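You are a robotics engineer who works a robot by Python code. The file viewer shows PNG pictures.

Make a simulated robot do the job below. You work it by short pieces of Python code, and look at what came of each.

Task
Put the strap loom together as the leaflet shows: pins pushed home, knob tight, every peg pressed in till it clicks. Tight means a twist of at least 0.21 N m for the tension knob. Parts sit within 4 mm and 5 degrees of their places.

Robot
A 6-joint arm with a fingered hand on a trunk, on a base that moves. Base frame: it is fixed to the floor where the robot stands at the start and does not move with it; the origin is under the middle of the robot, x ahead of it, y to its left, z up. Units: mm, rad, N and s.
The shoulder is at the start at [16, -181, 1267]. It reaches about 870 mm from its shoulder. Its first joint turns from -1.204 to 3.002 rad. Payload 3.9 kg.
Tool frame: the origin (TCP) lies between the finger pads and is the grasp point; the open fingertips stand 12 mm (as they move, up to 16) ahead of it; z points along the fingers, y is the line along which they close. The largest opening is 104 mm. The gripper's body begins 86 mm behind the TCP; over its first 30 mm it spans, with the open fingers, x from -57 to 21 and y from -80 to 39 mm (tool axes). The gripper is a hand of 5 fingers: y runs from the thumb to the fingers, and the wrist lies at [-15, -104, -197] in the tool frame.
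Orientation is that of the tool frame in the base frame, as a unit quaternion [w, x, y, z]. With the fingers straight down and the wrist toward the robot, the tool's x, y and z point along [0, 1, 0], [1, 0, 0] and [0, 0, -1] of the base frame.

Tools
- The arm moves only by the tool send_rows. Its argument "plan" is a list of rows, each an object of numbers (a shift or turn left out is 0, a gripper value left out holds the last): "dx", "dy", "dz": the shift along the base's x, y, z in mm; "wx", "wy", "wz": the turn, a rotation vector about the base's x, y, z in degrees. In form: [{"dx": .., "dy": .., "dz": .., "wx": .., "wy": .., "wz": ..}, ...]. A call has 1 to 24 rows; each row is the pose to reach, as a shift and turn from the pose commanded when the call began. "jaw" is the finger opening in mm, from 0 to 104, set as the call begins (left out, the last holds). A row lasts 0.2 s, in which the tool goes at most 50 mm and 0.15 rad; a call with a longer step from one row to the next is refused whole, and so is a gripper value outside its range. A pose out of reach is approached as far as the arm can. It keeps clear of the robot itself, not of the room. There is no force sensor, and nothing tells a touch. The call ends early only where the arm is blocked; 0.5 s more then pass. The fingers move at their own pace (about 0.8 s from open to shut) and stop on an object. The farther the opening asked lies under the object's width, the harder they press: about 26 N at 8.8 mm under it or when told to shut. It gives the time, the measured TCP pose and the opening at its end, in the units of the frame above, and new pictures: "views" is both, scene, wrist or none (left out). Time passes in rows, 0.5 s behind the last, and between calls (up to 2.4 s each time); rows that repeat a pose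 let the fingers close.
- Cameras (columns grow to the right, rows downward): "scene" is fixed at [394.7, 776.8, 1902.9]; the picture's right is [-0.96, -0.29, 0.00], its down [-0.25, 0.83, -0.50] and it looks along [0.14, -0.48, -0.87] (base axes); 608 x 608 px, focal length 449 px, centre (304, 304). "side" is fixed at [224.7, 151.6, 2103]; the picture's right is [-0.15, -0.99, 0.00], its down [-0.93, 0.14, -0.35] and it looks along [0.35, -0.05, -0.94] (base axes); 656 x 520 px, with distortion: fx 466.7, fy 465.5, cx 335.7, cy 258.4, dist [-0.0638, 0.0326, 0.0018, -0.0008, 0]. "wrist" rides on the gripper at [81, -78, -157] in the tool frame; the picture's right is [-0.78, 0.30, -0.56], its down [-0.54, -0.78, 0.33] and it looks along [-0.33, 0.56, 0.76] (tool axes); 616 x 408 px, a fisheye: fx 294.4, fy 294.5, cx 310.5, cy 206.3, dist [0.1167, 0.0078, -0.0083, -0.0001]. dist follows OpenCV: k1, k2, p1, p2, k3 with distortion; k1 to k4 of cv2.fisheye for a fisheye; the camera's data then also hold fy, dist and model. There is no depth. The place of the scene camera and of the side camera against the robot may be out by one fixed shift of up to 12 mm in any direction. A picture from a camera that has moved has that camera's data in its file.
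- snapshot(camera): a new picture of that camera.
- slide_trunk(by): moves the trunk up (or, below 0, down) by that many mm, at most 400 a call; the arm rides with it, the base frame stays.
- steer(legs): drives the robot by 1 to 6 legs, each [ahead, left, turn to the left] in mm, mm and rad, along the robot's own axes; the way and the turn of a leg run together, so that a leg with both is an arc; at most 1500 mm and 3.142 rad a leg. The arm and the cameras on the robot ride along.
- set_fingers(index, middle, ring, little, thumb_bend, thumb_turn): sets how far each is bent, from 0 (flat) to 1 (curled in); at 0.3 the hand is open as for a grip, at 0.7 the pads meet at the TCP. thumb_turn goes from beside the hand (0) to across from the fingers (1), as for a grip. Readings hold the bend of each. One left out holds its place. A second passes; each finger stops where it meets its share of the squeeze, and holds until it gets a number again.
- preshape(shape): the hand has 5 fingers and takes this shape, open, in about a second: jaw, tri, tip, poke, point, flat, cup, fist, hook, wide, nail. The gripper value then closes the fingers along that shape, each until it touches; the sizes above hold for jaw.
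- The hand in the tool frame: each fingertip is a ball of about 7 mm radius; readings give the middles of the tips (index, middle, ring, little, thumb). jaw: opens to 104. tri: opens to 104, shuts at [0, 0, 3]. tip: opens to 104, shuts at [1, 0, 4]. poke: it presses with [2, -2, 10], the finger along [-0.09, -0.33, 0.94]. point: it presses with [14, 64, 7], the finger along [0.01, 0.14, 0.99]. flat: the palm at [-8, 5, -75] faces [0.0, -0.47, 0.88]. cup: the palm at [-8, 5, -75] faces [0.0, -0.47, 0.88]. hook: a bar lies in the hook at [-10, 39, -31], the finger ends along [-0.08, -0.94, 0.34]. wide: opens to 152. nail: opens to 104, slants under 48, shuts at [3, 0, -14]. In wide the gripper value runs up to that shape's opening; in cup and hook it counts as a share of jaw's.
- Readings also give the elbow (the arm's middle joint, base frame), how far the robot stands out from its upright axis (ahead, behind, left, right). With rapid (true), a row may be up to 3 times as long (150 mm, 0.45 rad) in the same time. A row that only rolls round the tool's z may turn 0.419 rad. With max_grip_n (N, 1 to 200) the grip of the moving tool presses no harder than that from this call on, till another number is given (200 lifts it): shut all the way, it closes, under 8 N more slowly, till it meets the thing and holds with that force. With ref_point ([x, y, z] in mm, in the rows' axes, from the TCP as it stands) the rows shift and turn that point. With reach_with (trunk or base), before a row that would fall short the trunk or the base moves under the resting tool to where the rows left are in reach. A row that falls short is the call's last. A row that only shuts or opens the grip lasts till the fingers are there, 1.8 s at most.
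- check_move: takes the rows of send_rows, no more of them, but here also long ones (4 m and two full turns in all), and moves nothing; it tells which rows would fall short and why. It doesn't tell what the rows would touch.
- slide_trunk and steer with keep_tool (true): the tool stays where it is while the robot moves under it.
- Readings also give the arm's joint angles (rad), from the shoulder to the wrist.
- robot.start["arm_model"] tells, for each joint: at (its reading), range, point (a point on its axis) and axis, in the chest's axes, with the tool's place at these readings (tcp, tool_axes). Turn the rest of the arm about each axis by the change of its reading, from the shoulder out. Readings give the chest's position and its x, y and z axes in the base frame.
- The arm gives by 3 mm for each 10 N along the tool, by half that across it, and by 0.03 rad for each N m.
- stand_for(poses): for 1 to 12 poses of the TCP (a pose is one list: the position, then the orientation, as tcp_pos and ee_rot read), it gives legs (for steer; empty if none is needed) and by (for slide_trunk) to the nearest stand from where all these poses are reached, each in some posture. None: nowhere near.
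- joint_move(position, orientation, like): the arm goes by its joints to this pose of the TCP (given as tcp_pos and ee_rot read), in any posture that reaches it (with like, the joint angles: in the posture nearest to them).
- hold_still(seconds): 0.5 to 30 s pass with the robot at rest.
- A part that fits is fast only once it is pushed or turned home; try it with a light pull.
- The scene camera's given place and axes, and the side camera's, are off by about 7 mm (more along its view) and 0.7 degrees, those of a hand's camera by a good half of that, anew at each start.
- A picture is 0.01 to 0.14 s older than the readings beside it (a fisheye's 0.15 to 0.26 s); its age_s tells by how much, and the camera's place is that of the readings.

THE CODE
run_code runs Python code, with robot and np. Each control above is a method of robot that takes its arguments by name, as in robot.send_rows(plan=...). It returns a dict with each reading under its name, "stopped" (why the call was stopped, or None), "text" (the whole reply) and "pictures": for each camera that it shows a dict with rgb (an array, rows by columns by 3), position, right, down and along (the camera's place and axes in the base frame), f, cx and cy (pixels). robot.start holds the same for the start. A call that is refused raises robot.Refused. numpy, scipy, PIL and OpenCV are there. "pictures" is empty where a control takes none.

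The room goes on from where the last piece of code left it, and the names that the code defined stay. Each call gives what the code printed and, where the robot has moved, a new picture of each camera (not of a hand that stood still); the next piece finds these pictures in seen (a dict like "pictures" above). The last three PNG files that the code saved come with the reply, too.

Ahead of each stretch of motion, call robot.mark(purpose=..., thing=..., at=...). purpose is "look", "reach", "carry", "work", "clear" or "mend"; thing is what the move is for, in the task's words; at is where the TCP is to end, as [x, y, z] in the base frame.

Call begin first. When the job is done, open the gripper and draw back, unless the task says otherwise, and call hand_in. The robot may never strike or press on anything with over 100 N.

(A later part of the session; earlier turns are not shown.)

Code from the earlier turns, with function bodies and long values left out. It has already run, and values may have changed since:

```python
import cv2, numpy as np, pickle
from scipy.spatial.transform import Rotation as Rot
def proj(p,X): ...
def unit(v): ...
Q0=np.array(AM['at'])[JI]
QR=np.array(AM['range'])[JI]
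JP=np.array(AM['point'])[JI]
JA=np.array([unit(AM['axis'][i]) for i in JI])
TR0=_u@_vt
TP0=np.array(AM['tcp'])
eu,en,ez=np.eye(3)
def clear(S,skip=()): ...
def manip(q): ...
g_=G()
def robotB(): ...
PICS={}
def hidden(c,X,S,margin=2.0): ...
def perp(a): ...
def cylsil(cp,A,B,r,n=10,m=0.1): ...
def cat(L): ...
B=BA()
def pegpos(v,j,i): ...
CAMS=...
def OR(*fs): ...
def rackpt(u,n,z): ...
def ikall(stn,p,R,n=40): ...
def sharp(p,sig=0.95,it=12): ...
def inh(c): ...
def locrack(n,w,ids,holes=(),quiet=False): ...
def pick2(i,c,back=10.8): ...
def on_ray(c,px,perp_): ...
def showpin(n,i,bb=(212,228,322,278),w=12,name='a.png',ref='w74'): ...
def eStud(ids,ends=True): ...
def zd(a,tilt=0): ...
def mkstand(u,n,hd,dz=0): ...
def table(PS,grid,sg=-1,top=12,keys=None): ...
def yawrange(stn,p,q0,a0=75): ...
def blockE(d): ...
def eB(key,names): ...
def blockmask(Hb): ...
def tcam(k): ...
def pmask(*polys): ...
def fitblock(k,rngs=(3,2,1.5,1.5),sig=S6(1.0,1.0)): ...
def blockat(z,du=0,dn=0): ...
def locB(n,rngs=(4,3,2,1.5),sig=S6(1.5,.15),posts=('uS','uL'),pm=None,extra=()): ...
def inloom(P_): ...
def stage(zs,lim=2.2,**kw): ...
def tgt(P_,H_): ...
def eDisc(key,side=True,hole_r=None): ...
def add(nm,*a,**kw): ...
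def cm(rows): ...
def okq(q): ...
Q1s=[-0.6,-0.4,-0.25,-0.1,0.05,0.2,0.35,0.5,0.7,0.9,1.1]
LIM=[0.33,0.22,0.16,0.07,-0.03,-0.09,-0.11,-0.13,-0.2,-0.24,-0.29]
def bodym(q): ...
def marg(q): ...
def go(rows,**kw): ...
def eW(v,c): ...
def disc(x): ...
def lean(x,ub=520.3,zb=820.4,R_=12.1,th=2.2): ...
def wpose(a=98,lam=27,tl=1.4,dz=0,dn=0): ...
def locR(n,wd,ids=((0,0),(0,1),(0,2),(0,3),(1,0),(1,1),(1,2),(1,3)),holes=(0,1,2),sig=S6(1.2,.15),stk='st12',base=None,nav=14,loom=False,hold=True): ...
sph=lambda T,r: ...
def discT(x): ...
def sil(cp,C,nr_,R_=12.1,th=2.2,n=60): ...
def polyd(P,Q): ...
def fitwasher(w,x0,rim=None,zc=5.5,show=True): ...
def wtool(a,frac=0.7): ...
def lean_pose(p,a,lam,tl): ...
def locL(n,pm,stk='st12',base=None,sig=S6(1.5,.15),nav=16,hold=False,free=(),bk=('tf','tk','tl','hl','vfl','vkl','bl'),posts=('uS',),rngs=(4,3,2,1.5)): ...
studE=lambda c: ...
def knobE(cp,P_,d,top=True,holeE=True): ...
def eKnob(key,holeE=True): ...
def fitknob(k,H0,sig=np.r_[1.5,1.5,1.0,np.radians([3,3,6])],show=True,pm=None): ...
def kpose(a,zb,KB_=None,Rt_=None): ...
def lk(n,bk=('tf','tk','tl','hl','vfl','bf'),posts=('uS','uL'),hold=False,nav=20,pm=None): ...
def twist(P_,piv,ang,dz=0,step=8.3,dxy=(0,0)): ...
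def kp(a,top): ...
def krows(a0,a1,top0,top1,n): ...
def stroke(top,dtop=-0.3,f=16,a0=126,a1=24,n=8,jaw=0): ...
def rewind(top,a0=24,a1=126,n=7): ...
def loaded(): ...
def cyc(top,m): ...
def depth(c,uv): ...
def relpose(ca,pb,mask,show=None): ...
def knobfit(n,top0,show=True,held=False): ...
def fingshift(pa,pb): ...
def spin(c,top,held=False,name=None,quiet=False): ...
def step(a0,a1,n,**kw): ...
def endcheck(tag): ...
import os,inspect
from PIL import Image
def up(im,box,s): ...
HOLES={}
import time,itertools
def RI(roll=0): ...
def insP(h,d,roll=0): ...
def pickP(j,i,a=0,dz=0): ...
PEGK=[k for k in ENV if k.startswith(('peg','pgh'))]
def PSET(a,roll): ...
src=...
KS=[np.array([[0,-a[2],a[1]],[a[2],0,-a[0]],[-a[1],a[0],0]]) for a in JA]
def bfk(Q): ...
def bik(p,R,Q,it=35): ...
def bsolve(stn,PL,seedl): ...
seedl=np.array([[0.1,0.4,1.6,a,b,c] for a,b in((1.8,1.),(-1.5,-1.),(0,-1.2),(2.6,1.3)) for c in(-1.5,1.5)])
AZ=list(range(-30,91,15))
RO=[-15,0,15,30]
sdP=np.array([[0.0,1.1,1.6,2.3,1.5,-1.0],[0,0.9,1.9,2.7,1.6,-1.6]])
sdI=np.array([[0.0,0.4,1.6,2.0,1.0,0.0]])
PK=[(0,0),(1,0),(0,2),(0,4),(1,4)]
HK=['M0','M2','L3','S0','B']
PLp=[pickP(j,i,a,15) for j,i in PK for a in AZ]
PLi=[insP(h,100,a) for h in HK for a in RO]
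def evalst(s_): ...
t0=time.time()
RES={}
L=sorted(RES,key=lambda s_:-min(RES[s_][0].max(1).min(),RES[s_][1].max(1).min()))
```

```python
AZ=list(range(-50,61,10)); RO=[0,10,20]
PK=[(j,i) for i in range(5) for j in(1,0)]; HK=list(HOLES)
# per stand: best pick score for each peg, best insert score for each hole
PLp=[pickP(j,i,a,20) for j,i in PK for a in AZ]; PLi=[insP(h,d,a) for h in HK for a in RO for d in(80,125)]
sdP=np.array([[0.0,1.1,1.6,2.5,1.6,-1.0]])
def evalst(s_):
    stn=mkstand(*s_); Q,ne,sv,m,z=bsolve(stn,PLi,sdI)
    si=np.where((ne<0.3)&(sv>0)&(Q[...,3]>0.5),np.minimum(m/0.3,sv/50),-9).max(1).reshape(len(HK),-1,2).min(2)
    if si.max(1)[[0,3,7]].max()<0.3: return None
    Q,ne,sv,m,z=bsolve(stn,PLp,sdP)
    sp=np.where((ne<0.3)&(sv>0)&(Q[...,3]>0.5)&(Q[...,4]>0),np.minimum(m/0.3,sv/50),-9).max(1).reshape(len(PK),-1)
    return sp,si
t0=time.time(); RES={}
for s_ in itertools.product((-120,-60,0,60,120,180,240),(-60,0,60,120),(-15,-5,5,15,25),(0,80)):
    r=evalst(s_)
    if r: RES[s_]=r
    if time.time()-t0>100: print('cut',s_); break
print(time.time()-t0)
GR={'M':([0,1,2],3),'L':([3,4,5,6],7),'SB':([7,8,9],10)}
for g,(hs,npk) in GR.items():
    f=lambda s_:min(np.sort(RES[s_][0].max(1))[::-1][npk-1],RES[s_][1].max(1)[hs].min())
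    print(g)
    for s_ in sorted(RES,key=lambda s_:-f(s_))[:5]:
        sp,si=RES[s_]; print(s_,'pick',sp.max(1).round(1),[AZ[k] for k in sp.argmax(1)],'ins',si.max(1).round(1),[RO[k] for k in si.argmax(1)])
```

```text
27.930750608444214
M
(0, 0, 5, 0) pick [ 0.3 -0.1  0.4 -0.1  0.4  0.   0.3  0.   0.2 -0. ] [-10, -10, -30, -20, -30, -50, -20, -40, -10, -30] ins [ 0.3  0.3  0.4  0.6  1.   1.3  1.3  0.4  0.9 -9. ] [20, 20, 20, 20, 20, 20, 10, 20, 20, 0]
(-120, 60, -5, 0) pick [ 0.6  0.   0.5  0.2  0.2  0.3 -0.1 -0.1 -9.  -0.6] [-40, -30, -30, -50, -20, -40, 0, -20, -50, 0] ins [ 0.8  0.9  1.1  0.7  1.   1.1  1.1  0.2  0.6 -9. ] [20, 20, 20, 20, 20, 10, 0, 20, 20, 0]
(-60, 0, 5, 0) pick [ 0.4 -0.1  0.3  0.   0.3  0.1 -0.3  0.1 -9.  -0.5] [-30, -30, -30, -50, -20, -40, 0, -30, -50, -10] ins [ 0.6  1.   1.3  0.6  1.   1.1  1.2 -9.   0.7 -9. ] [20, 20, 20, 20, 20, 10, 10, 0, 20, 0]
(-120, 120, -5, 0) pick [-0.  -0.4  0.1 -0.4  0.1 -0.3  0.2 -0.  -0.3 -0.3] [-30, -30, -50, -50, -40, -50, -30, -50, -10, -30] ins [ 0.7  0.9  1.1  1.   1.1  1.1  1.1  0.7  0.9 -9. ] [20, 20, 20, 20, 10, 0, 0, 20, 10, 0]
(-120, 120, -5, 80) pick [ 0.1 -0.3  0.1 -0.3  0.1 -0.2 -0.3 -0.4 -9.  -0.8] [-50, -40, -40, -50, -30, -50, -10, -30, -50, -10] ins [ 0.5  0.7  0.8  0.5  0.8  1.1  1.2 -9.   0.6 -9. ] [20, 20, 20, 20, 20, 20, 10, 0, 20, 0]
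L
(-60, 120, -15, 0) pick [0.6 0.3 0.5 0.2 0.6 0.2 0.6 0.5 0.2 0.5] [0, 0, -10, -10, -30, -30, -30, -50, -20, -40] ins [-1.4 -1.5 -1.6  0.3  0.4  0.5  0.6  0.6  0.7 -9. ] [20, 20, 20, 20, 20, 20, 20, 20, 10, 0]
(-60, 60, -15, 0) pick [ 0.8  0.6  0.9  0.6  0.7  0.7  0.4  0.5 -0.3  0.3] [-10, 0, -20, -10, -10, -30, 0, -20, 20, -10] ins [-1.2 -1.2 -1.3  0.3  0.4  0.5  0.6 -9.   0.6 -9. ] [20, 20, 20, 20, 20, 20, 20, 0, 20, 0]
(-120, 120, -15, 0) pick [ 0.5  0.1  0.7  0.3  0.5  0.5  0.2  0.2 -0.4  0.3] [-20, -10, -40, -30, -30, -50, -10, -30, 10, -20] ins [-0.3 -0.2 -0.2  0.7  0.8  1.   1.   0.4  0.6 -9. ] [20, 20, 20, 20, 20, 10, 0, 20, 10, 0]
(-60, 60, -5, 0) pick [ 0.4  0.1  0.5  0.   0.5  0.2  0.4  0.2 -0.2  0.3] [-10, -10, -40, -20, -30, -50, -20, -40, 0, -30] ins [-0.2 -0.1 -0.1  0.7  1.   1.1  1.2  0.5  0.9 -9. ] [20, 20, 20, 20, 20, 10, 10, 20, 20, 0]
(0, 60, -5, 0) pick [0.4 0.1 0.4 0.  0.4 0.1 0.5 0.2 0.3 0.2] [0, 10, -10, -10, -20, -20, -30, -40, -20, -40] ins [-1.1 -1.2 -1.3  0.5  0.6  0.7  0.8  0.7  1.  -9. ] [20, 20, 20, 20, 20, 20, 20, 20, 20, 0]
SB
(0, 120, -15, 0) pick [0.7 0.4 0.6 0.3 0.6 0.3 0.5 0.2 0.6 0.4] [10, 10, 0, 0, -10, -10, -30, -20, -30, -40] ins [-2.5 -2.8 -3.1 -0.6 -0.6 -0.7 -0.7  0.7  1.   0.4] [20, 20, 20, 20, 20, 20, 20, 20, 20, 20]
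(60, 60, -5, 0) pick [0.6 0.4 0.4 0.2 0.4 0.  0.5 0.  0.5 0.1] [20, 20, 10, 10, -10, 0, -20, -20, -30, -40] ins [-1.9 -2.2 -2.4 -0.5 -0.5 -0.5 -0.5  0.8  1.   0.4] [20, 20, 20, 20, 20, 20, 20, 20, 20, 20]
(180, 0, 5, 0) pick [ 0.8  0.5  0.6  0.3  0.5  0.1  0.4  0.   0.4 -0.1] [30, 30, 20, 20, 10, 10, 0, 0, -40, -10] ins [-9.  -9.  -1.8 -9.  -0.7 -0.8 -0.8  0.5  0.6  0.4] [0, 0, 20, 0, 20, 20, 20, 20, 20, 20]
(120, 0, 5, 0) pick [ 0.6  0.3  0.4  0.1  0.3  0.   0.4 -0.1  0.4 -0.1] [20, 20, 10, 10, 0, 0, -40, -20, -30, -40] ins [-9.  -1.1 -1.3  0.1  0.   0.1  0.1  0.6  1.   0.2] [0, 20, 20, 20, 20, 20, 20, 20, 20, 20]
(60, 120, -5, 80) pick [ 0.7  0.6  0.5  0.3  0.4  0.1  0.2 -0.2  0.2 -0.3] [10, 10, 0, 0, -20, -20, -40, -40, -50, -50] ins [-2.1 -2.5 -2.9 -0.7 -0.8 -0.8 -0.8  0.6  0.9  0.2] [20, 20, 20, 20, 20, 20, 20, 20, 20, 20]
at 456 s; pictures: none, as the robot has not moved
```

```python
AZ=list(range(0,181,15)); RO=list(range(60,181,15))
PK=[(0,0),(1,0),(0,2),(0,4),(1,4)]; HK=['M0','M2','L0','L3','S0','B']
PLp=[pickP(j,i,a,20) for j,i in PK for a in AZ]; PLi=[insP(h,100,a) for h in HK for a in RO]
sdP=np.array([[0.0,0.6,1.9,0,-1.4,0.5],[0.0,0.6,1.7,0.8,-1.4,-1.0]]); sdI=np.array([[0.1,0.3,1.6,0,-0.9,-2.2],[0.1,0.5,1.6,1.,-0.9,-2.0]])
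def best(Q,ne,sv,m,shape):
    s=np.where((ne<0.3)&(sv<0)&(Q[...,4]<0)&(Q[...,1]<1.7),np.minimum(m/0.3,-sv/50),-9); b=s.argmax(1); k=np.arange(len(b))
    return s[k,b].reshape(shape),Q[k,b].reshape(shape+(6,))
def evalN(s_):
    stn=mkstand(*s_); return best(*bsolve(stn,PLp,sdP)[:4],(len(PK),len(AZ)))+best(*bsolve(stn,PLi,sdI)[:4],(len(HK),len(RO)))
for s_ in[(100,0,15,0),(160,-60,15,0),(160,0,25,60),(240,-40,30,0),(60,-20,5,60)]:
    sp,qp,si,qi=evalN(s_); print('STAND',s_)
    for k,nm in enumerate(PK): print(nm,' '.join('%d:%.1f(%.1f)'%(a,sp[k,i],qp[k,i,5]) for i,a in enumerate(AZ) if sp[k,i]>0.2))
    for k,nm in enumerate(HK): print(nm,' '.join('%d:%.1f(%.1f,%.1f)'%(a,si[k,i],qi[k,i,3],qi[k,i,5]) for i,a in enumerate(RO) if si[k,i]>0.2))
```

```text
STAND (100, 0, 15, 0)
(0, 0) 15:0.3(1.3) 30:0.7(1.1) 45:1.0(1.0) 60:1.4(0.8) 75:1.3(0.7) 90:1.2(0.6) 105:1.1(0.4) 120:1.0(0.1) 135:1.1(-0.3) 150:1.1(-0.6) 165:1.2(-0.9) 180:1.1(-1.2)
(1, 0) 0:0.3(1.6) 15:0.6(1.3) 30:1.0(1.1) 45:1.3(0.9) 60:1.6(0.8) 75:1.6(0.6) 90:1.5(0.4) 105:1.5(0.2) 120:1.4(-0.1) 135:1.4(-0.5) 150:1.4(-0.8) 165:1.3(-1.1) 180:0.7(-1.4)
(0, 2) 15:0.5(1.4) 30:1.0(1.3) 45:1.2(1.2) 60:1.0(1.1) 75:0.6(1.0) 135:0.6(-0.6) 150:0.9(-0.9) 165:1.0(-1.2) 180:0.9(-1.5)
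(0, 4) 0:0.6(1.6) 15:1.1(1.5) 30:1.0(1.4) 45:0.6(1.4) 120:0.2(-0.7) 135:0.6(-1.0) 150:0.7(-1.3) 165:0.6(-1.6)
(1, 4) 0:1.0(1.5) 15:1.3(1.3) 30:1.4(1.2) 45:1.3(1.1) 60:1.1(0.9) 75:1.0(0.6) 90:0.9(0.3) 105:0.9(-0.2) 120:0.9(-0.7) 135:0.8(-1.0) 150:0.3(-1.5)
M0 90:0.3(-0.4,-2.7) 105:0.6(-0.1,-2.7) 120:0.9(0.2,-2.7) 135:1.1(0.5,-2.7) 150:1.0(0.8,-2.7) 165:0.7(1.2,-2.8)
M2 90:0.3(-0.3,-2.9) 105:0.7(-0.1,-2.8) 120:1.1(0.1,-2.6) 135:1.5(0.4,-2.5) 150:1.5(0.6,-2.4) 165:1.2(0.8,-2.3) 180:0.9(1.1,-2.4)
L0 60:0.7(-0.8,-2.8) 75:0.6(-0.4,-2.8) 90:0.6(-0.1,-2.8) 105:0.7(0.2,-2.8) 120:0.8(0.4,-2.8) 135:0.9(0.8,-2.7) 150:0.7(1.1,-2.8)
L3 90:0.3(-0.1,-2.9) 105:0.9(0.2,-2.7) 120:1.4(0.4,-2.6) 135:1.7(0.6,-2.4) 150:1.4(0.8,-2.3) 165:1.1(1.1,-2.2) 180:0.8(1.3,-2.3)
S0 60:0.4(-0.5,-2.9) 75:0.2(-0.2,-2.9) 90:0.3(0.1,-2.9) 105:0.4(0.4,-2.9) 120:0.4(0.8,-2.9) 135:0.2(1.1,-2.9) 180:0.4(2.3,2.9)
B 60:0.3(-0.3,-2.9) 135:0.5(1.7,2.8)
STAND (160, -60, 15, 0)
(0, 0) 0:0.3(1.6) 15:0.7(1.4) 30:1.0(1.1) 45:1.3(0.9) 60:1.6(0.7) 75:1.8(0.5) 90:1.8(0.3) 105:1.7(0.1) 120:1.7(-0.1) 135:1.7(-0.4) 150:1.6(-0.7) 165:1.3(-1.0) 180:0.7(-1.3)
(1, 0) 0:0.7(1.7) 15:1.0(1.4) 30:1.3(1.2) 45:1.6(0.9) 60:1.8(0.7) 75:2.0(0.5) 90:2.0(0.2) 105:2.0(0.0) 120:1.9(-0.3) 135:1.7(-0.6) 150:1.5(-0.9) 165:1.2(-1.2) 180:0.8(-1.5)
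(0, 2) 0:0.4(1.6) 15:0.8(1.3) 30:1.1(1.1) 45:1.4(1.0) 60:1.7(0.8) 75:1.6(0.6) 90:1.5(0.4) 105:1.4(0.1) 120:1.4(-0.2) 135:1.3(-0.6) 150:1.3(-0.9) 165:1.1(-1.2) 180:0.7(-1.5)
(0, 4) 0:0.8(1.5) 15:1.1(1.3) 30:1.5(1.2) 45:1.5(1.0) 60:1.4(0.8) 75:1.2(0.6) 90:1.1(0.3) 105:1.1(-0.0) 120:1.0(-0.5) 135:1.0(-0.8) 150:0.8(-1.2) 165:0.4(-1.6)
(1, 4) 0:1.2(1.5) 15:1.5(1.3) 30:1.6(1.1) 45:1.7(0.9) 60:1.6(0.7) 75:1.5(0.4) 90:1.4(0.1) 105:1.2(-0.3) 120:1.0(-0.6) 135:0.7(-1.0)
M0 75:0.3(-1.1,-2.1) 90:0.6(-0.7,-2.4) 105:0.8(-0.3,-2.5) 120:1.0(0.1,-2.6) 135:0.8(0.4,-2.8) 150:0.4(0.9,-2.9)
M2 60:0.3(-1.0,-2.7) 75:0.3(-0.7,-2.7) 90:0.4(-0.5,-2.7) 105:0.7(-0.2,-2.7) 120:0.9(0.0,-2.6) 135:1.2(0.3,-2.5) 150:1.4(0.5,-2.5) 165:1.1(0.8,-2.5) 180:0.8(1.2,-2.6)
L0 60:0.6(-1.1,-2.4) 75:0.8(-0.7,-2.6) 90:1.0(-0.3,-2.7) 105:0.7(0.0,-2.8) 120:0.6(0.4,-2.8) 135:0.4(0.7,-2.9)
L3 90:0.4(-0.2,-2.9) 105:0.7(0.0,-2.8) 120:1.1(0.3,-2.7) 135:1.5(0.5,-2.5) 150:1.5(0.7,-2.4) 165:1.2(1.0,-2.4) 180:0.9(1.2,-2.4)
S0 60:0.7(-0.8,-2.7) 75:0.6(-0.4,-2.8) 90:0.3(-0.0,-2.9)
B 60:0.4(-0.7,-2.6) 120:0.4(1.1,2.9)
STAND (160, 0, 25, 60)
(0, 0) 15:0.4(1.6) 30:0.8(1.4) 45:1.3(1.2) 60:1.6(1.1) 75:1.4(0.9) 90:1.2(0.8) 105:1.1(0.6) 120:1.0(0.4) 135:1.0(-0.0) 150:1.0(-0.5) 165:1.1(-0.9) 180:1.2(-1.2)
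(1, 0) 0:0.3(1.8) 15:0.7(1.6) 30:1.0(1.4) 45:1.5(1.2) 60:1.8(1.0) 75:1.7(0.8) 90:1.6(0.7) 105:1.5(0.4) 120:1.4(0.1) 135:1.4(-0.3) 150:1.3(-0.6) 165:1.3(-1.0) 180:1.3(-1.3)
(0, 2) 15:0.6(1.7) 30:1.1(1.6) 45:1.1(1.5) 60:0.9(1.4) 75:0.4(1.5) 150:0.3(-1.1) 165:0.7(-1.2) 180:0.9(-1.4)
(0, 4) 0:0.7(2.0) 15:1.0(1.9) 30:0.7(1.9) 150:0.5(-1.4) 165:0.7(-1.5) 180:0.6(-1.7)
(1, 4) 0:0.9(1.8) 15:1.3(1.7) 30:1.2(1.6) 45:1.0(1.5) 60:0.7(1.4) 120:0.4(-0.6) 135:0.7(-1.0) 150:0.7(-1.3) 165:0.5(-1.6)
M0 60:0.7(-1.2,-2.2) 75:0.7(-0.9,-2.3) 90:0.8(-0.6,-2.3) 105:1.0(-0.3,-2.4) 120:1.0(-0.0,-2.4) 135:1.0(0.4,-2.5) 150:0.7(0.8,-2.7) 180:0.5(2.3,2.7)
M2 60:0.4(-0.9,-2.7) 75:0.5(-0.7,-2.7) 90:0.7(-0.4,-2.6) 105:1.0(-0.2,-2.5) 120:1.4(0.0,-2.4) 135:1.6(0.2,-2.3) 150:1.3(0.5,-2.3) 165:0.9(0.7,-2.3) 180:0.5(1.2,-2.4)
L0 60:1.0(-0.9,-2.4) 75:1.0(-0.6,-2.5) 90:1.1(-0.3,-2.5) 105:1.2(-0.0,-2.5) 120:1.1(0.3,-2.5) 135:0.9(0.7,-2.6) 150:0.6(1.2,-2.8) 180:0.8(2.5,2.7)
L3 60:0.2(-0.6,-2.9) 75:0.5(-0.4,-2.8) 90:1.0(-0.1,-2.7) 105:1.5(0.1,-2.5) 120:1.8(0.3,-2.4) 135:1.6(0.5,-2.2) 150:1.3(0.7,-2.1) 165:0.9(0.9,-2.1) 180:0.5(1.3,-2.2)
S0 60:0.9(-0.7,-2.5) 75:1.0(-0.4,-2.6) 90:1.2(-0.1,-2.6) 105:1.2(0.3,-2.6) 120:1.0(0.6,-2.7) 135:0.6(1.1,-2.8) 165:0.7(2.3,2.7) 180:0.6(2.6,2.6)
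B 60:0.6(-0.7,-2.4) 75:0.8(-0.2,-2.6) 90:0.9(0.2,-2.7) 105:0.4(0.7,-2.9) 135:0.6(1.9,2.7) 150:0.4(2.3,2.5)
STAND (240, -40, 30, 0)
(0, 0) 30:0.3(1.3) 45:0.6(1.1) 60:1.0(1.0) 75:1.4(0.9) 90:1.2(0.7) 105:1.0(0.6) 120:0.9(0.4) 135:0.9(0.1) 150:0.9(-0.2) 165:1.0(-0.6) 180:1.2(-0.9)
(1, 0) 15:0.2(1.6) 30:0.5(1.3) 45:0.9(1.1) 60:1.2(1.0) 75:1.6(0.8) 90:1.5(0.6) 105:1.4(0.5) 120:1.3(0.2) 135:1.3(-0.1) 150:1.3(-0.4) 165:1.3(-0.8) 180:1.3(-1.1)
(0, 2) 30:0.3(1.5) 45:0.8(1.4) 60:0.8(1.4) 75:0.2(1.5) 165:0.2(-1.1) 180:0.7(-1.2)
(0, 4) 15:0.5(1.9) 30:0.3(2.0) 180:0.5(-1.5)
(1, 4) 0:0.2(1.8) 15:0.6(1.7) 30:1.0(1.6) 45:0.7(1.6) 150:0.5(-1.1) 165:0.7(-1.3) 180:0.6(-1.5)
M0 60:0.7(-1.2,-2.2) 75:0.9(-0.9,-2.3) 90:1.0(-0.7,-2.3) 105:1.1(-0.4,-2.3) 120:1.1(-0.2,-2.3) 135:1.0(0.1,-2.3) 150:0.9(0.4,-2.3) 165:0.6(0.9,-2.5)
M2 60:0.8(-0.9,-2.6) 75:0.9(-0.7,-2.6) 90:1.1(-0.5,-2.5) 105:1.3(-0.3,-2.5) 120:1.5(-0.1,-2.4) 135:1.6(0.1,-2.2) 150:1.4(0.3,-2.1) 165:1.1(0.5,-2.0) 180:0.8(0.7,-2.0)
L0 60:1.1(-0.9,-2.5) 75:1.2(-0.6,-2.5) 90:1.3(-0.4,-2.5) 105:1.3(-0.1,-2.4) 120:1.3(0.1,-2.4) 135:1.2(0.4,-2.3) 150:0.9(0.7,-2.4) 165:0.5(1.2,-2.6)
L3 60:0.3(-0.7,-2.9) 75:0.6(-0.5,-2.8) 90:1.0(-0.2,-2.7) 105:1.6(-0.0,-2.5) 120:1.9(0.2,-2.3) 135:1.8(0.4,-2.2) 150:1.5(0.5,-2.0) 165:1.2(0.6,-1.9) 180:0.8(0.8,-1.8)
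S0 60:1.2(-0.7,-2.6) 75:1.3(-0.4,-2.6) 90:1.4(-0.1,-2.5) 105:1.5(0.1,-2.5) 120:1.3(0.4,-2.4) 135:1.0(0.7,-2.4) 150:0.6(1.1,-2.5) 180:0.6(2.5,2.8)
B 60:1.1(-0.5,-2.6) 75:1.2(-0.2,-2.6) 90:1.3(0.1,-2.5) 105:1.2(0.4,-2.5) 120:0.9(0.7,-2.6) 135:0.6(1.3,-2.8) 165:0.8(2.5,2.7) 180:0.5(2.7,2.7)
STAND (60, -20, 5, 60)
(0, 0) 0:1.0(1.6) 15:1.2(1.3) 30:1.4(1.1) 45:1.6(0.8) 60:2.0(0.6) 75:2.0(0.4) 90:1.9(0.1) 105:1.9(-0.2) 120:1.9(-0.4) 135:1.7(-0.7) 150:1.5(-1.0) 165:1.2(-1.3) 180:0.8(-1.7)
(1, 0) 0:1.3(1.6) 15:1.5(1.4) 30:1.6(1.1) 45:1.7(0.9) 60:1.9(0.6) 75:2.1(0.3) 90:2.0(0.0) 105:1.9(-0.3) 120:1.7(-0.6) 135:1.4(-0.9) 150:1.0(-1.2) 165:0.4(-1.6)
(0, 2) 0:1.3(1.5) 15:1.7(1.3) 30:2.0(1.1) 45:2.0(0.8) 60:2.0(0.6) 75:1.9(0.4) 90:1.8(0.1) 105:1.6(-0.3) 120:1.4(-0.6) 135:1.2(-1.0) 150:0.9(-1.3)
(0, 4) 0:1.3(1.4) 15:1.6(1.2) 30:1.7(1.0) 45:1.8(0.8) 60:1.7(0.5) 75:1.5(0.2) 90:1.3(-0.2) 105:1.1(-0.6) 120:0.7(-1.0)
(1, 4) 15:0.9(1.2) 30:1.3(1.0) 45:1.4(0.7) 60:1.4(0.4) 75:1.3(0.0) 90:1.0(-0.4) 105:0.4(-0.8)
M0 75:0.2(-1.3,-2.0) 90:0.4(-0.6,-2.5) 105:0.4(-0.0,-2.9) 150:0.4(1.4,2.8)
M2 105:0.3(-0.0,-2.9) 120:0.5(0.2,-2.9) 135:0.6(0.5,-2.8) 150:0.7(0.8,-2.8) 165:0.5(1.2,-2.8)
L0 60:0.2(-1.5,-2.0) 75:0.3(-0.8,-2.5) 135:0.5(1.2,2.8)
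L3 120:0.4(0.5,-2.9) 135:0.7(0.7,-2.8) 150:0.9(1.0,-2.7) 165:0.8(1.3,-2.7) 180:0.6(1.6,-2.8)
S0 75:0.2(-0.4,-2.9) 105:0.6(0.7,2.8)
B
at 456 s; pictures: none, as the robot has not moved
```

```python
AZ=[105,120,135,150,165]; RO=[90,105,120,135]
PK=[(j,i) for i in range(5) for j in(1,0)]; HK=list(HOLES)
PLp=[pickP(j,i,a,d) for j,i in PK for a in AZ for d in(0,50)]; PLi=[insP(h,d,a) for h in HK for a in RO for d in(80,125)]
sdP=np.array([[0.0,0.7,1.7,0.8,-1.4,-0.5]]); sdI=np.array([[0.1,0.3,1.6,0.3,-0.9,-2.3]])
def evalN(s_):
    stn=mkstand(*s_); sp,qp=best(*bsolve(stn,PLp,sdP)[:4],(len(PK),len(AZ),2)); si,qi=best(*bsolve(stn,PLi,sdI)[:4],(len(HK),len(RO),2))
    return sp.min(2),si.min(2)
t0=time.time(); RES={}
for s_ in itertools.product((120,160,200,240),(-120,-80,-40,0),(12,18,24,30),(0,50)): RES[s_]=evalN(s_)
print(time.time()-t0)
f=lambda s_:min(RES[s_][0][:,1:].max(1).min(),RES[s_][1][:9,2].min(),RES[s_][1][9].max())
for s_ in sorted(RES,key=lambda s_:-f(s_))[:14]:
    sp,si=RES[s_]; print(s_,'pick135',sp[:,2].round(1),'best',sp.max(1).round(1).min(),'ins120',si[:,2].round(1),'B',si[9].round(1))
print(g_.r['stands out'],robotB())
```

```text
15.193513631820679
(200, -40, 24, 0) pick135 [ 1.4  1.   1.1  0.4  0.9 -9.   0.7 -9.   0.6 -9. ] best 0.6 ins120 [ 0.8  0.8  0.9  1.3  1.5  1.6  1.7  1.   1.3 -0. ] B [ 0.5  0.3 -0.  -0.2]
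(240, -80, 30, 0) pick135 [ 1.4  1.   1.1  0.4  0.8 -9.   0.6 -9.   0.5 -9. ] best 0.5 ins120 [0.7 1.1 1.4 1.1 1.4 1.7 1.8 1.1 1.4 0. ] B [ 0.8  0.5  0.  -0.1]
(200, -80, 30, 0) pick135 [ 1.2  0.6  0.9 -9.   0.6 -9.   0.5 -9.   0.5 -9. ] best 0.5 ins120 [ 0.9  1.3  1.5  1.1  1.4  1.7  1.8  0.9  1.3 -0.4] B [ 0.5  0.1 -0.4 -0.4]
(160, 0, 24, 50) pick135 [ 1.1  0.4  0.8 -9.   0.5 -9.   0.3 -9.   0.4 -9. ] best 0.4 ins120 [ 0.9  1.   1.   1.1  1.4  1.7  1.8  0.8  1.2 -0.2] B [ 0.5  0.  -0.2  0.4]
(240, -40, 24, 0) pick135 [ 1.5  1.2  1.3  0.9  1.1 -9.   0.8 -9.   0.6 -9. ] best 0.6 ins120 [0.4 0.4 0.4 1.2 1.5 1.7 1.7 1.1 1.4 0.4] B [ 0.8  0.6  0.4 -0.1]
(200, 0, 24, 50) pick135 [ 1.4  1.   1.1 -9.   0.8 -9.   0.4 -9.   0.3 -9. ] best 0.4 ins120 [ 0.4  0.4  0.4  1.1  1.4  1.7  1.8  1.1  1.3 -0.1] B [ 0.9  0.5 -0.1 -0.4]
(240, -40, 30, 50) pick135 [ 1.4  1.   1.1  0.2  0.7 -9.   0.3 -9.   0.2 -9. ] best 0.3 ins120 [0.5 1.  1.  1.  1.3 1.6 1.8 1.  1.3 0. ] B [ 0.9  0.8  0.  -0.1]
(200, -40, 24, 50) pick135 [ 1.6  1.3  1.4  1.   1.1  0.6  1.  -9.   0.8 -9. ] best 0.8 ins120 [ 0.6  0.8  0.8  1.   1.3  1.5  1.6  0.4  1.  -0. ] B [ 0.3 -0.4 -0.  -9. ]
(200, -40, 30, 50) pick135 [ 1.2  0.5  0.8 -9.   0.4 -9.   0.2 -9.   0.3 -9. ] best 0.3 ins120 [ 0.8  1.2  1.5  1.   1.3  1.6  1.8  0.9  1.2 -0.3] B [ 0.8  0.3 -0.3  0.2]
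(160, -40, 30, 50) pick135 [ 0.9 -9.   0.5 -9.   0.2 -9.   0.2 -9.   0.4 -9. ] best 0.3 ins120 [ 0.9  1.3  1.6  1.   1.3  1.5  1.7  0.7  1.  -0.3] B [ 0.4 -0.4 -0.3 -9. ]
(160, -40, 24, 0) pick135 [ 1.2  0.5  0.9 -9.   0.7 -9.   0.6 -9.   0.6 -9. ] best 0.6 ins120 [ 1.2  1.3  1.5  1.2  1.5  1.6  1.7  0.8  1.2 -0.4] B [ 0.2 -0.1 -0.4 -0.4]
(160, 0, 18, 50) pick135 [1.6 1.2 1.4 1.  1.2 0.6 1.  0.3 0.9 0.3] best 0.8 ins120 [ 0.3  0.2  0.2  0.8  1.1  1.3  1.4  0.3  0.8 -0.4] B [-0.1 -0.3 -0.4  0.3]
(120, -40, 30, 50) pick135 [ 0.5 -9.   0.2 -9.   0.2 -9.   0.4 -9.   0.4 -9. ] best 0.3 ins120 [ 1.   1.3  1.6  0.9  1.2  1.5  1.6  0.2  0.9 -9. ] B [-0.3  0.2 -9.  -9. ]
(160, 0, 18, 0) pick135 [ 1.3  0.9  1.1  0.3  0.9 -9.   0.8 -9.   0.7 -9. ] best 0.7 ins120 [ 0.3  0.2  0.2  1.1  1.3  1.4  1.5  0.8  1.1 -0.2] B [ 0.2  0.1 -0.2 -0.2]
[524.0, 318.0, 293.0, 699.0] (np.float64(163.67870362881484), np.float64(122.00271299602558), np.float64(27.522909521337258))
at 456 s; pictures: none, as the robot has not moved
```

```python
t0=time.time()
for s_ in itertools.product((170,200,230,255),(-160,-130,-100,-70,-40),(16,20,24,28),(0,-40)):
    if s_ not in RES: RES[s_]=evalN(s_)
print(time.time()-t0)
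f=lambda s_:min(RES[s_][0].max(1).min(),RES[s_][1][:9,2:].max(1).min(),RES[s_][1][9].max())
for s_ in sorted(RES,key=lambda s_:-f(s_))[:12]:
    sp,si=RES[s_]; print(s_,'pick135',sp[:,2].round(1),'best',sp.max(1).round(1).min(),'ins120',si[:,2].round(1),'B',si[9].round(1))
print('M,L')
f=lambda s_:min(np.sort(RES[s_][0][:,2:].max(1))[3],RES[s_][1][:7,2:].max(1).min())
for s_ in sorted(RES,key=lambda s_:-f(s_))[:5]:
    sp,si=RES[s_]; print(s_,'pick135',sp[:,2].round(1),'best',sp.max(1).round(1),'ins120',si[:,2].round(1),'B',si[9].round(1))
print('S,B')
f=lambda s_:min(RES[s_][0][[5,7,9]].max(1).min(),RES[s_][1][7:].max(1).min())
for s_ in sorted(RES,key=lambda s_:-f(s_))[:5]:
    sp,si=RES[s_]; print(s_,'pick135',sp[:,2].round(1),'best',sp.max(1).round(1),'ins120',si[:,2].round(1),'B',si[9].round(1))
```

```text
22.69206929206848
(255, -70, 24, -40) pick135 [ 1.6  1.3  1.4  1.   1.1  0.5  0.9 -9.   0.7 -9. ] best 0.7 ins120 [0.7 0.7 0.8 1.3 1.6 1.6 1.6 1.2 1.4 0.6] B [0.6 0.7 0.6 0.3]
(255, -100, 28, -40) pick135 [ 1.5  1.2  1.2  0.8  1.  -9.   0.8 -9.   0.7 -9. ] best 0.6 ins120 [0.7 1.2 1.4 1.2 1.5 1.7 1.7 1.1 1.4 0.3] B [ 0.6  0.5  0.3 -0.1]
(240, -40, 24, 0) pick135 [ 1.5  1.2  1.3  0.9  1.1 -9.   0.8 -9.   0.6 -9. ] best 0.6 ins120 [0.4 0.4 0.4 1.2 1.5 1.7 1.7 1.1 1.4 0.4] B [ 0.8  0.6  0.4 -0.1]
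(230, -40, 24, 0) pick135 [ 1.5  1.2  1.3  0.8  1.  -9.   0.8 -9.   0.6 -9. ] best 0.6 ins120 [0.5 0.5 0.6 1.2 1.5 1.7 1.7 1.1 1.4 0.3] B [ 0.7  0.6  0.3 -0.3]
(255, -70, 28, 0) pick135 [ 1.5  1.2  1.3  0.9  1.  -9.   0.8 -9.   0.6 -9. ] best 0.6 ins120 [0.6 1.1 1.2 1.1 1.4 1.7 1.8 1.2 1.4 0.3] B [ 0.9  0.6  0.3 -0.4]
(255, -70, 24, 0) pick135 [1.7 1.5 1.5 1.3 1.3 1.  1.1 0.6 1.  0.2] best 0.9 ins120 [ 0.1  0.7  0.7  1.   1.4  1.6  1.6  0.8  1.2 -0.1] B [ 0.6  0.3 -0.1 -0.2]
(230, -70, 28, 0) pick135 [ 1.4  1.1  1.2  0.5  0.9 -9.   0.7 -9.   0.6 -9. ] best 0.5 ins120 [ 0.8  1.2  1.4  1.1  1.4  1.7  1.8  1.   1.4 -0. ] B [ 0.7  0.4 -0.  -0.1]
(200, -40, 24, 0) pick135 [ 1.4  1.   1.1  0.4  0.9 -9.   0.7 -9.   0.6 -9. ] best 0.6 ins120 [ 0.8  0.8  0.9  1.3  1.5  1.6  1.7  1.   1.3 -0. ] B [ 0.5  0.3 -0.  -0.2]
(230, -70, 24, -40) pick135 [ 1.5  1.1  1.2  0.8  1.  -9.   0.8 -9.   0.7 -9. ] best 0.6 ins120 [0.9 1.  1.  1.4 1.5 1.6 1.6 1.1 1.3 0.4] B [0.5 0.5 0.4 0. ]
(240, -40, 24, 50) pick135 [ 1.7  1.5  1.5  1.2  1.3  0.9  1.1  0.5  0.9 -9. ] best 0.8 ins120 [ 0.2  0.4  0.4  0.9  1.3  1.5  1.7  0.7  1.2 -0.4] B [ 0.7  0.1 -0.4 -0.4]
(230, -100, 28, -40) pick135 [ 1.4  1.   1.1  0.5  0.9 -9.   0.7 -9.   0.6 -9. ] best 0.6 ins120 [0.9 1.3 1.5 1.3 1.5 1.6 1.7 1.  1.3 0.1] B [ 0.5  0.4  0.1 -0.4]
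(240, -80, 30, 0) pick135 [ 1.4  1.   1.1  0.4  0.8 -9.   0.6 -9.   0.5 -9. ] best 0.5 ins120 [0.7 1.1 1.4 1.1 1.4 1.7 1.8 1.1 1.4 0. ] B [ 0.8  0.5  0.  -0.1]
M,L
(200, -70, 20, -40) pick135 [1.6 1.3 1.4 1.  1.2 0.8 1.  0.5 0.9 0.4] best [1.6 1.3 1.4 1.2 1.2 1.1 1.  0.9 0.9 0.8] ins120 [ 0.8  0.8  0.9  1.1  1.2  1.3  1.4  0.7  1.  -0.2] B [ 0.1 -0.  -0.2 -0.3]
(170, -40, 20, 0) pick135 [1.5 1.2 1.3 0.9 1.1 0.5 1.  0.1 0.8 0.2] best [1.5 1.3 1.3 1.1 1.1 1.  1.  0.9 0.8 0.7] ins120 [ 0.7  0.7  0.8  1.   1.2  1.3  1.4  0.5  0.9 -0.2] B [-0.  -0.3 -0.2 -0.5]
(170, -70, 20, -40) pick135 [1.5 1.1 1.3 0.9 1.1 0.6 1.  0.4 0.8 0.4] best [1.5 1.3 1.3 1.1 1.1 1.  1.  0.9 0.8 0.7] ins120 [ 1.1  1.2  1.3  1.   1.2  1.3  1.4  0.5  0.8 -0.4] B [-0.2 -0.3 -0.4 -0.1]
(200, -100, 24, -40) pick135 [1.5 1.2 1.3 0.9 1.1 0.6 0.9 0.4 0.8 0.3] best [1.6 1.3 1.4 1.1 1.1 1.  0.9 0.8 0.8 0.6] ins120 [ 0.9  1.3  1.5  1.   1.3  1.4  1.4  0.5  0.9 -0.3] B [-0.  -0.3 -0.3 -0.1]
(255, -70, 24, -40) pick135 [ 1.6  1.3  1.4  1.   1.1  0.5  0.9 -9.   0.7 -9. ] best [1.6 1.4 1.4 1.2 1.2 1.  1.  0.8 0.9 0.7] ins120 [0.7 0.7 0.8 1.3 1.6 1.6 1.6 1.2 1.4 0.6] B [0.6 0.7 0.6 0.3]
S,B
(240, -40, 24, 50) pick135 [ 1.7  1.5  1.5  1.2  1.3  0.9  1.1  0.5  0.9 -9. ] best [1.8 1.5 1.6 1.3 1.4 1.1 1.2 0.9 0.9 0.8] ins120 [ 0.2  0.4  0.4  0.9  1.3  1.5  1.7  0.7  1.2 -0.4] B [ 0.7  0.1 -0.4 -0.4]
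(255, -40, 20, -40) pick135 [ 1.4  1.3  1.4  1.1  1.2  0.7  1.  -9.   0.8 -9. ] best [1.4 1.4 1.5 1.3 1.3 1.1 1.1 0.9 1.  0.8] ins120 [-0.1 -0.2 -0.1  0.9  1.   1.2  1.4  1.2  1.3  0.7] B [0.6 0.7 0.7 0.5]
(255, -70, 24, -40) pick135 [ 1.6  1.3  1.4  1.   1.1  0.5  0.9 -9.   0.7 -9. ] best [1.6 1.4 1.4 1.2 1.2 1.  1.  0.8 0.9 0.7] ins120 [0.7 0.7 0.8 1.3 1.6 1.6 1.6 1.2 1.4 0.6] B [0.6 0.7 0.6 0.3]
(255, -100, 28, -40) pick135 [ 1.5  1.2  1.2  0.8  1.  -9.   0.8 -9.   0.7 -9. ] best [1.6 1.3 1.3 1.1 1.1 0.9 0.9 0.7 0.7 0.6] ins120 [0.7 1.2 1.4 1.2 1.5 1.7 1.7 1.1 1.4 0.3] B [ 0.6  0.5  0.3 -0.1]
(255, -40, 24, 0) pick135 [ 1.6  1.3  1.4  1.   1.1  0.5  0.9 -9.   0.7 -9. ] best [1.6 1.4 1.4 1.2 1.2 1.  1.  0.8 0.9 0.6] ins120 [0.3 0.3 0.3 1.2 1.4 1.5 1.7 1.2 1.4 0.5] B [0.8 0.7 0.5 0. ]
at 456 s; pictures: none, as the robot has not moved
```

```python
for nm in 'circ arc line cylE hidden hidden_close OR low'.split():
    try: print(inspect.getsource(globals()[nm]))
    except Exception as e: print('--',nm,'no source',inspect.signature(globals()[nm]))
print([k for k in CAMS if k[0]=='w' and k[1:4].isdigit() and 99<int(k[1:4])<118])
print([o['name'] for o in B.obs if o['name'][:3] in('w10','w11')])
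ims=[up(sharp(PICS['w114']),(60,80,330,290),4)]
Image.fromarray(ims[0]).save('a.png')
Image.fromarray(np.vstack([np.hstack([PICS['w%d'%i]['rgb'] for i in r]) for r in((105,106),(108,109),(115,116))])).save('b.png')
```

```text
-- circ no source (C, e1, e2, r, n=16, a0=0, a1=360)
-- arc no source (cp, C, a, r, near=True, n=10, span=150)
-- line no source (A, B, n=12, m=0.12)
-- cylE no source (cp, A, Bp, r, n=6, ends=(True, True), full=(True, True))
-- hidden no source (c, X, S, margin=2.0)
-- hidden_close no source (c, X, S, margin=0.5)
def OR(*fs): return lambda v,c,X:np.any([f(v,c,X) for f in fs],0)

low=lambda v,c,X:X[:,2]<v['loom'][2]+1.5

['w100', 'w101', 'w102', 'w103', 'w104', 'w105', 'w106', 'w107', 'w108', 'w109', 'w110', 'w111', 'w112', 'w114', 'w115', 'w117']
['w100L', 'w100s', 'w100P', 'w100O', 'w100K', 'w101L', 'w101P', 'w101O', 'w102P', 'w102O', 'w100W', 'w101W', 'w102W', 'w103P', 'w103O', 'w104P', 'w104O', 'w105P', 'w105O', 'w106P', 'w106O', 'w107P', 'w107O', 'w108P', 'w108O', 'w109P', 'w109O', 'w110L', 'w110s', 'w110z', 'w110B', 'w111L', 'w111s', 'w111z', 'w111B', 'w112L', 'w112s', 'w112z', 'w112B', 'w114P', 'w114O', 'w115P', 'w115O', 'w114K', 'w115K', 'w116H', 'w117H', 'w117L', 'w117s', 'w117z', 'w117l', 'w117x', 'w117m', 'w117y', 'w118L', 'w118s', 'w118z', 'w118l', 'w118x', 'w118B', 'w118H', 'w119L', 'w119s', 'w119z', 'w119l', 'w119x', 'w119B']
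at 456 s; pictures: a.png, b.png
```

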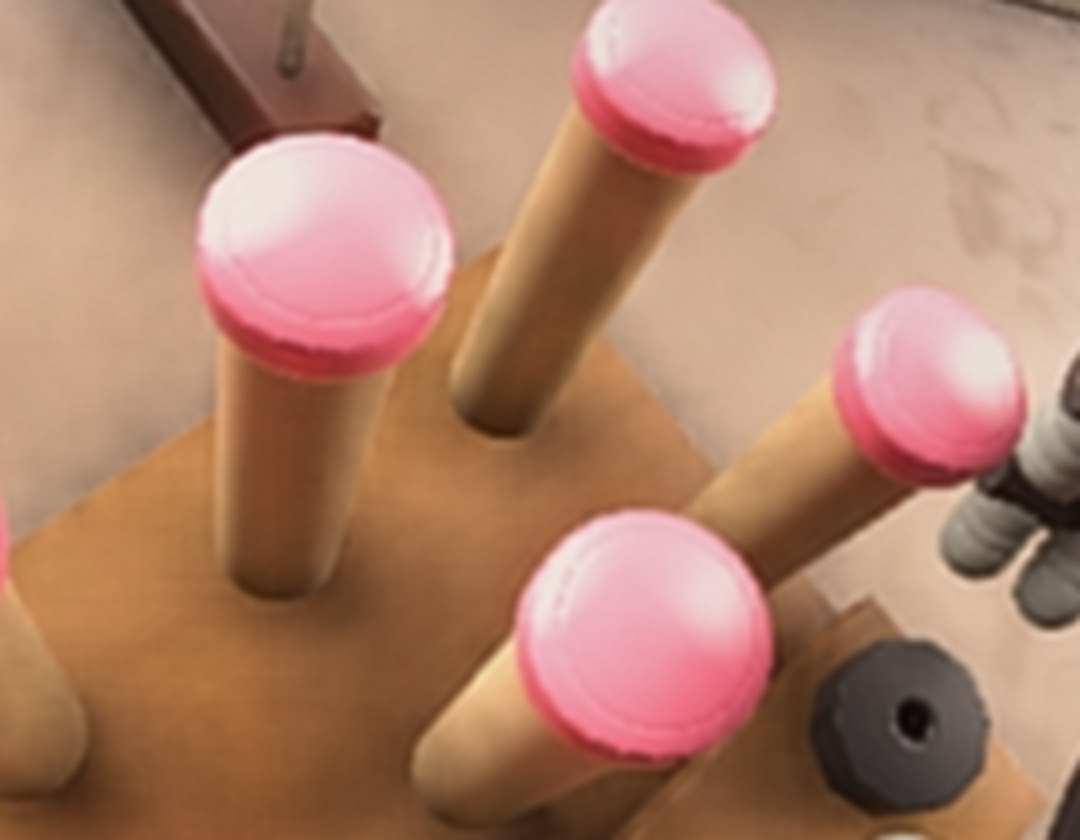

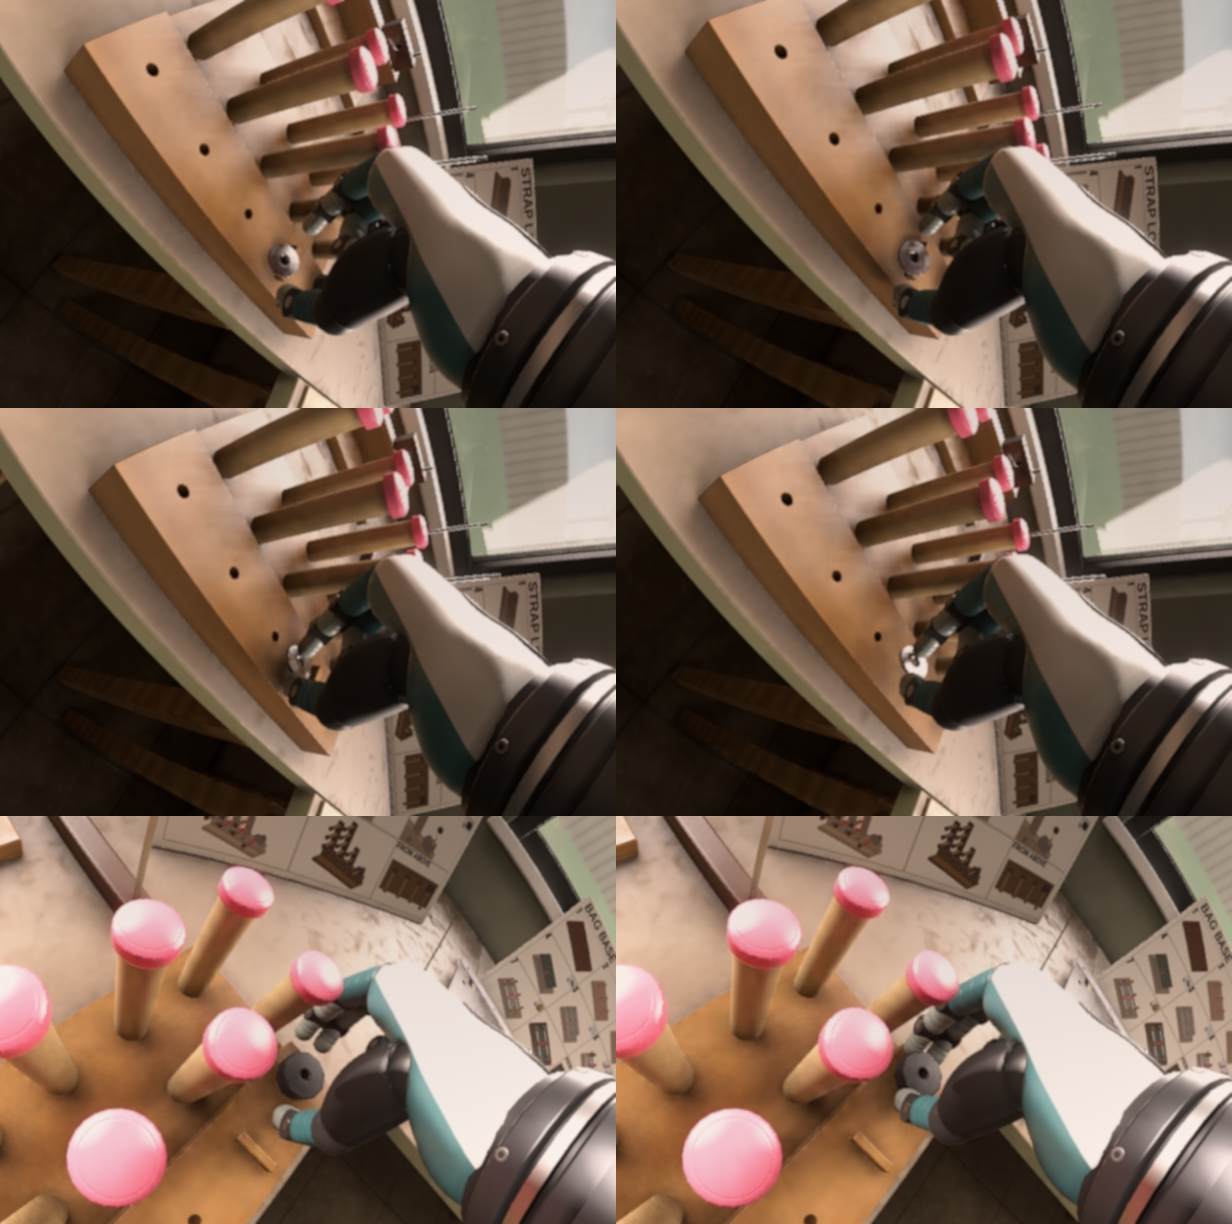

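```python
src='''
def arcv(cp,C,a,r,a0,a1,n):
    """points on a circle; angle 0 faces the camera"""
    v=cp-C; e1=unit(v-a*(v@a)); e2=np.cross(a,e1); t=np.radians(np.linspace(a0,a1,n))[:,None]
    return C+r*(np.cos(t)*e1+np.sin(t)*e2),-np.sin(t)*e1+np.cos(t)*e2
def pegE(cp,O,a,d,names):
    """O: middle of the rim's top, a: axis toward the tenon"""
    rh,hr,rs,Ls,rt,Lt=d; E=[]; v=unit(O-cp); s=np.sqrt(max(1e-6,1-(v@a)**2)); tn=s/max(abs(v@a),1e-3); hid=min(Ls-25,hr+np.sqrt(rh**2-rs**2)/tn+3)
    for nm in names:
        if nm=='far' and s<0.8: E.append(arcv(cp,O,a,rh,100,260,9))
        if nm=='top': E.append(arcv(cp,O,a,rh,-70,70,7))
        if nm=='bot': E.append(arcv(cp,O+a*hr,a,rh,-70,70,9))
        if nm=='rim': E+=cylsil(cp,O,O+a*hr,rh,2,0.25)
        if nm=='sh' and s>0.22: E+=cylsil(cp,O+a*hid,O+a*Ls,rs,12,0.04)
        if nm=='foot' and s>0.22: E.append(arcv(cp,O+a*Ls,a,rs,-70,70,9))
        if nm=='tip': E.append(arcv(cp,O+a*(Ls+Lt),a,rt,-60,60,7))
    return E
def pegS(O,a,d,grow=0):
    return np.array([np.r_[O+a*t,d[2]+grow] for t in np.linspace(8,d[3]-6,18)]+[np.r_[O+a*2+6.5*(np.cos(t)*e1+np.sin(t)*e2),5.2+grow] for e1,e2 in[perp(a)] for t in np.arange(8)*np.pi/4]+[np.r_[O+a*1.5,6+grow]])
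RACK=[(j,i) for i in range(5) for j in(1,0)]
def pegO(v,j,i): p=pegpos(v,j,i); return np.r_[p[:2],v['pgz'][0]]+np.r_[v['po%d%d'%(j,i)][:2],0]
def pegA(v,j,i): return unit(np.r_[-v['po%d%d'%(j,i)][:2]/100+v['po%d%d'%(j,i)][2:]/100,-1])
def ePeg(j,i,names): return lambda v,c:cat(pegE(c['position'],pegO(v,j,i),pegA(v,j,i),v['pg'],names))
def rackmask(j,i,present):
    def f(v,c,X):
        m=np.zeros(len(X),bool)
        for k in present:
            if k!=(j,i): m|=hidden(c,X,pegS(pegO(v,*k),-ez,v['pg']),1.5)
        return m
    return f
def stepmask(v,c,X): return hidden(c,X,np.array([np.r_[rackpt(u,-32,806.5),6] for u in np.arange(-30,226,4.)]),2)
'''
open('peg.py','w').write(src); exec(src)
B.par('pg',[11.6,5,8.7,101,6,14],[.5,1,.5,4,.3,4]); B.par('pgz',[896.5],[2])
for j,i in RACK: B.par('po%d%d'%(j,i),np.zeros(4),[.3,.3,.15,.15])
def addpegs(k,ids,mask,names=('far','bot','rim','sh','foot'),present=None,w=1.0):
    out=[]; c=CAMS[k](B.v)
    for j,i in ids:
        uv=proj(c,pegO(B.v,j,i)[None])[0]
        nm='%sp%d%d'%(k,j,i); B.obs=[o for o in B.obs if o['name']!=nm]
        if not(-40<uv[0]<500 and -40<uv[1]<440): continue
        B.add(nm,CAMS[k],ePeg(j,i,names),OR(mask,stepmask,rackmask(j,i,present or RACK)),w=w); out.append(nm)
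    return out
names=[]; KS_=['w100','w101','w102','w104','w105','w107','w114','w115']
for k in KS_:
    names+=addpegs(k,RACK,pmask([(275,150),(420,130),(616,240),(616,408),(300,345),(272,300)]))
    if any(o['name']==k+'O' for o in B.obs): names.append(k+'O')
names+=['w100L','w100s','w101L']
sav={k:v.copy() for k,v in B.v.items()}
t0=time.time(); B.solve(['pg','pgz'],only=names,rngs=(3,2),verbose=False); B.pr('pg','pgz'); print(time.time()-t0)
B.solve(['pg','pgz','rack']+['d'+k for k in KS_]+['po%d%d'%k for k in RACK],only=names,rngs=(2,1.5)); B.pr('pg','pgz','rack',*['po%d%d'%k for k in RACK]); print(time.time()-t0)
B.draw([n for n in names if n.startswith('w114p')],(0,40,360,400),3,'a.png'); B.draw([n for n in names if n.startswith('w107p')],(170,0,450,200),4,'b.png');
```

```text
<string>:12: RuntimeWarning: invalid value encountered in sqrt
code217:5: RuntimeWarning: invalid value encountered in cast
  uv=np.round(proj(c,X)).astype(int); return M[np.clip(uv[:,1],0,407),np.clip(uv[:,0],0,615)]>0
pg [  11.97    0.6     9.44 5757.71  343.8   802.2 ] +- [  0.02   0.1    0.02   9.09  17.19 229.2 ]
pgz [894.45] +- [0.06]
4.871536493301392
w100L:105/0.24 w100s:11/0.13 w100O:12/0.30 w101L:72/0.36 w101O:30/0.14 w102O:24/0.32 w104O:24/0.30 w105O:36/0.32 w107O:36/0.28 w114O:12/0.30 w115O:5/1.01 w100p10:20/0.21 w100p00:20/0.28 w100p11:22/0.28 w100p01:21/0.17 w100p12:53/0.29 w100p02:55/0.24 w100p13:22/0.17 w100p03:24/0.21 w100p14:0/-1.00 w100p04:0/-1.00 w101p10:52/0.32 w101p00:20/0.18 w101p11:51/0.38 w101p01:22/0.15 w101p12:40/0.32 w101p02:54/0.25 w101p13:50/0.28 w101p03:30/0.23 w101p14:13/0.26 w101p04:0/-1.00 w102p11:29/0.25 w102p01:9/0.13 w102p12:46/0.47 w102p02:36/0.15 w102p13:53/0.18 w102p03:29/0.25 w102p14:35/0.18 w102p04:19/0.29 w104p11:37/0.29 w104p01:10/0.18 w104p12:40/0.31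 w104p02:37/0.18 w104p13:54/0.20 w104p03:31/0.16 w104p14:45/0.16 w104p04:25/0.18 w105p10:0/-1.00 w105p00:24/0.12 w105p11:23/0.19 w105p01:42/0.33 w105p12:39/0.21 w105p02:23/0.40 w105p13:0/-1.00 w105p03:0/-1.00 w105p14:0/-1.00 w105p04:0/-1.00 w107p10:0/-1.00 w107p00:18/0.13 w107p11:24/0.18 w107p01:39/0.33 w107p12:38/0.18 w107p02:20/0.25 w107p13:0/-1.00 w107p03:0/-1.00 w107p14:0/-1.00 w107p04:0/-1.00 w114p12:33/0.29 w114p02:10/0.15 w114p13:45/0.30 w114p03:40/0.22 w114p14:54/0.24 w114p04:16/0.26 w115p12:32/0.28 w115p02:8/0.09 w115p13:45/0.28 w115p03:35/0.10 w115p14:51/0.21 w115p04:11/0.08
pg [  12.14    0.13    9.82 5651.94  343.8   802.2 ] +- [  0.02   0.1    0.02   9.68  17.19 229.2 ]
pgz [895.93] +- [0.15]
rack [372.69 521.79 891.     0.54] +- [ 0.09  0.14 20.    0.06]
po10 [0.31 0.02 0.04 0.03] +- [0.12 0.15 0.12 0.14]
po00 [ 0.23 -0.03  0.09  0.03] +- [0.12 0.15 0.11 0.14]
po11 [ 0.13  0.03  0.08 -0.01] +- [0.09 0.11 0.09 0.11]
po01 [ 0.14 -0.12 -0.    0.02] +- [0.1  0.1  0.1  0.13]
po12 [ 0.07 -0.02  0.   -0.04] +- [0.09 0.09 0.08 0.09]
po02 [ 0.03 -0.04 -0.03 -0.06] +- [0.09 0.08 0.1  0.09]
po13 [ 0.05 -0.08 -0.2   0.18] +- [0.1  0.09 0.09 0.09]
po03 [-0.06 -0.15 -0.07 -0.05] +- [0.11 0.09 0.11 0.09]
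po14 [ 0.09 -0.06 -0.1   0.17] +- [0.14 0.12 0.11 0.1 ]
po04 [-0.23 -0.29 -0.   -0.08] +- [0.16 0.13 0.15 0.13]
13.925596475601196
at 456 s; pictures: a.png, b.png
```

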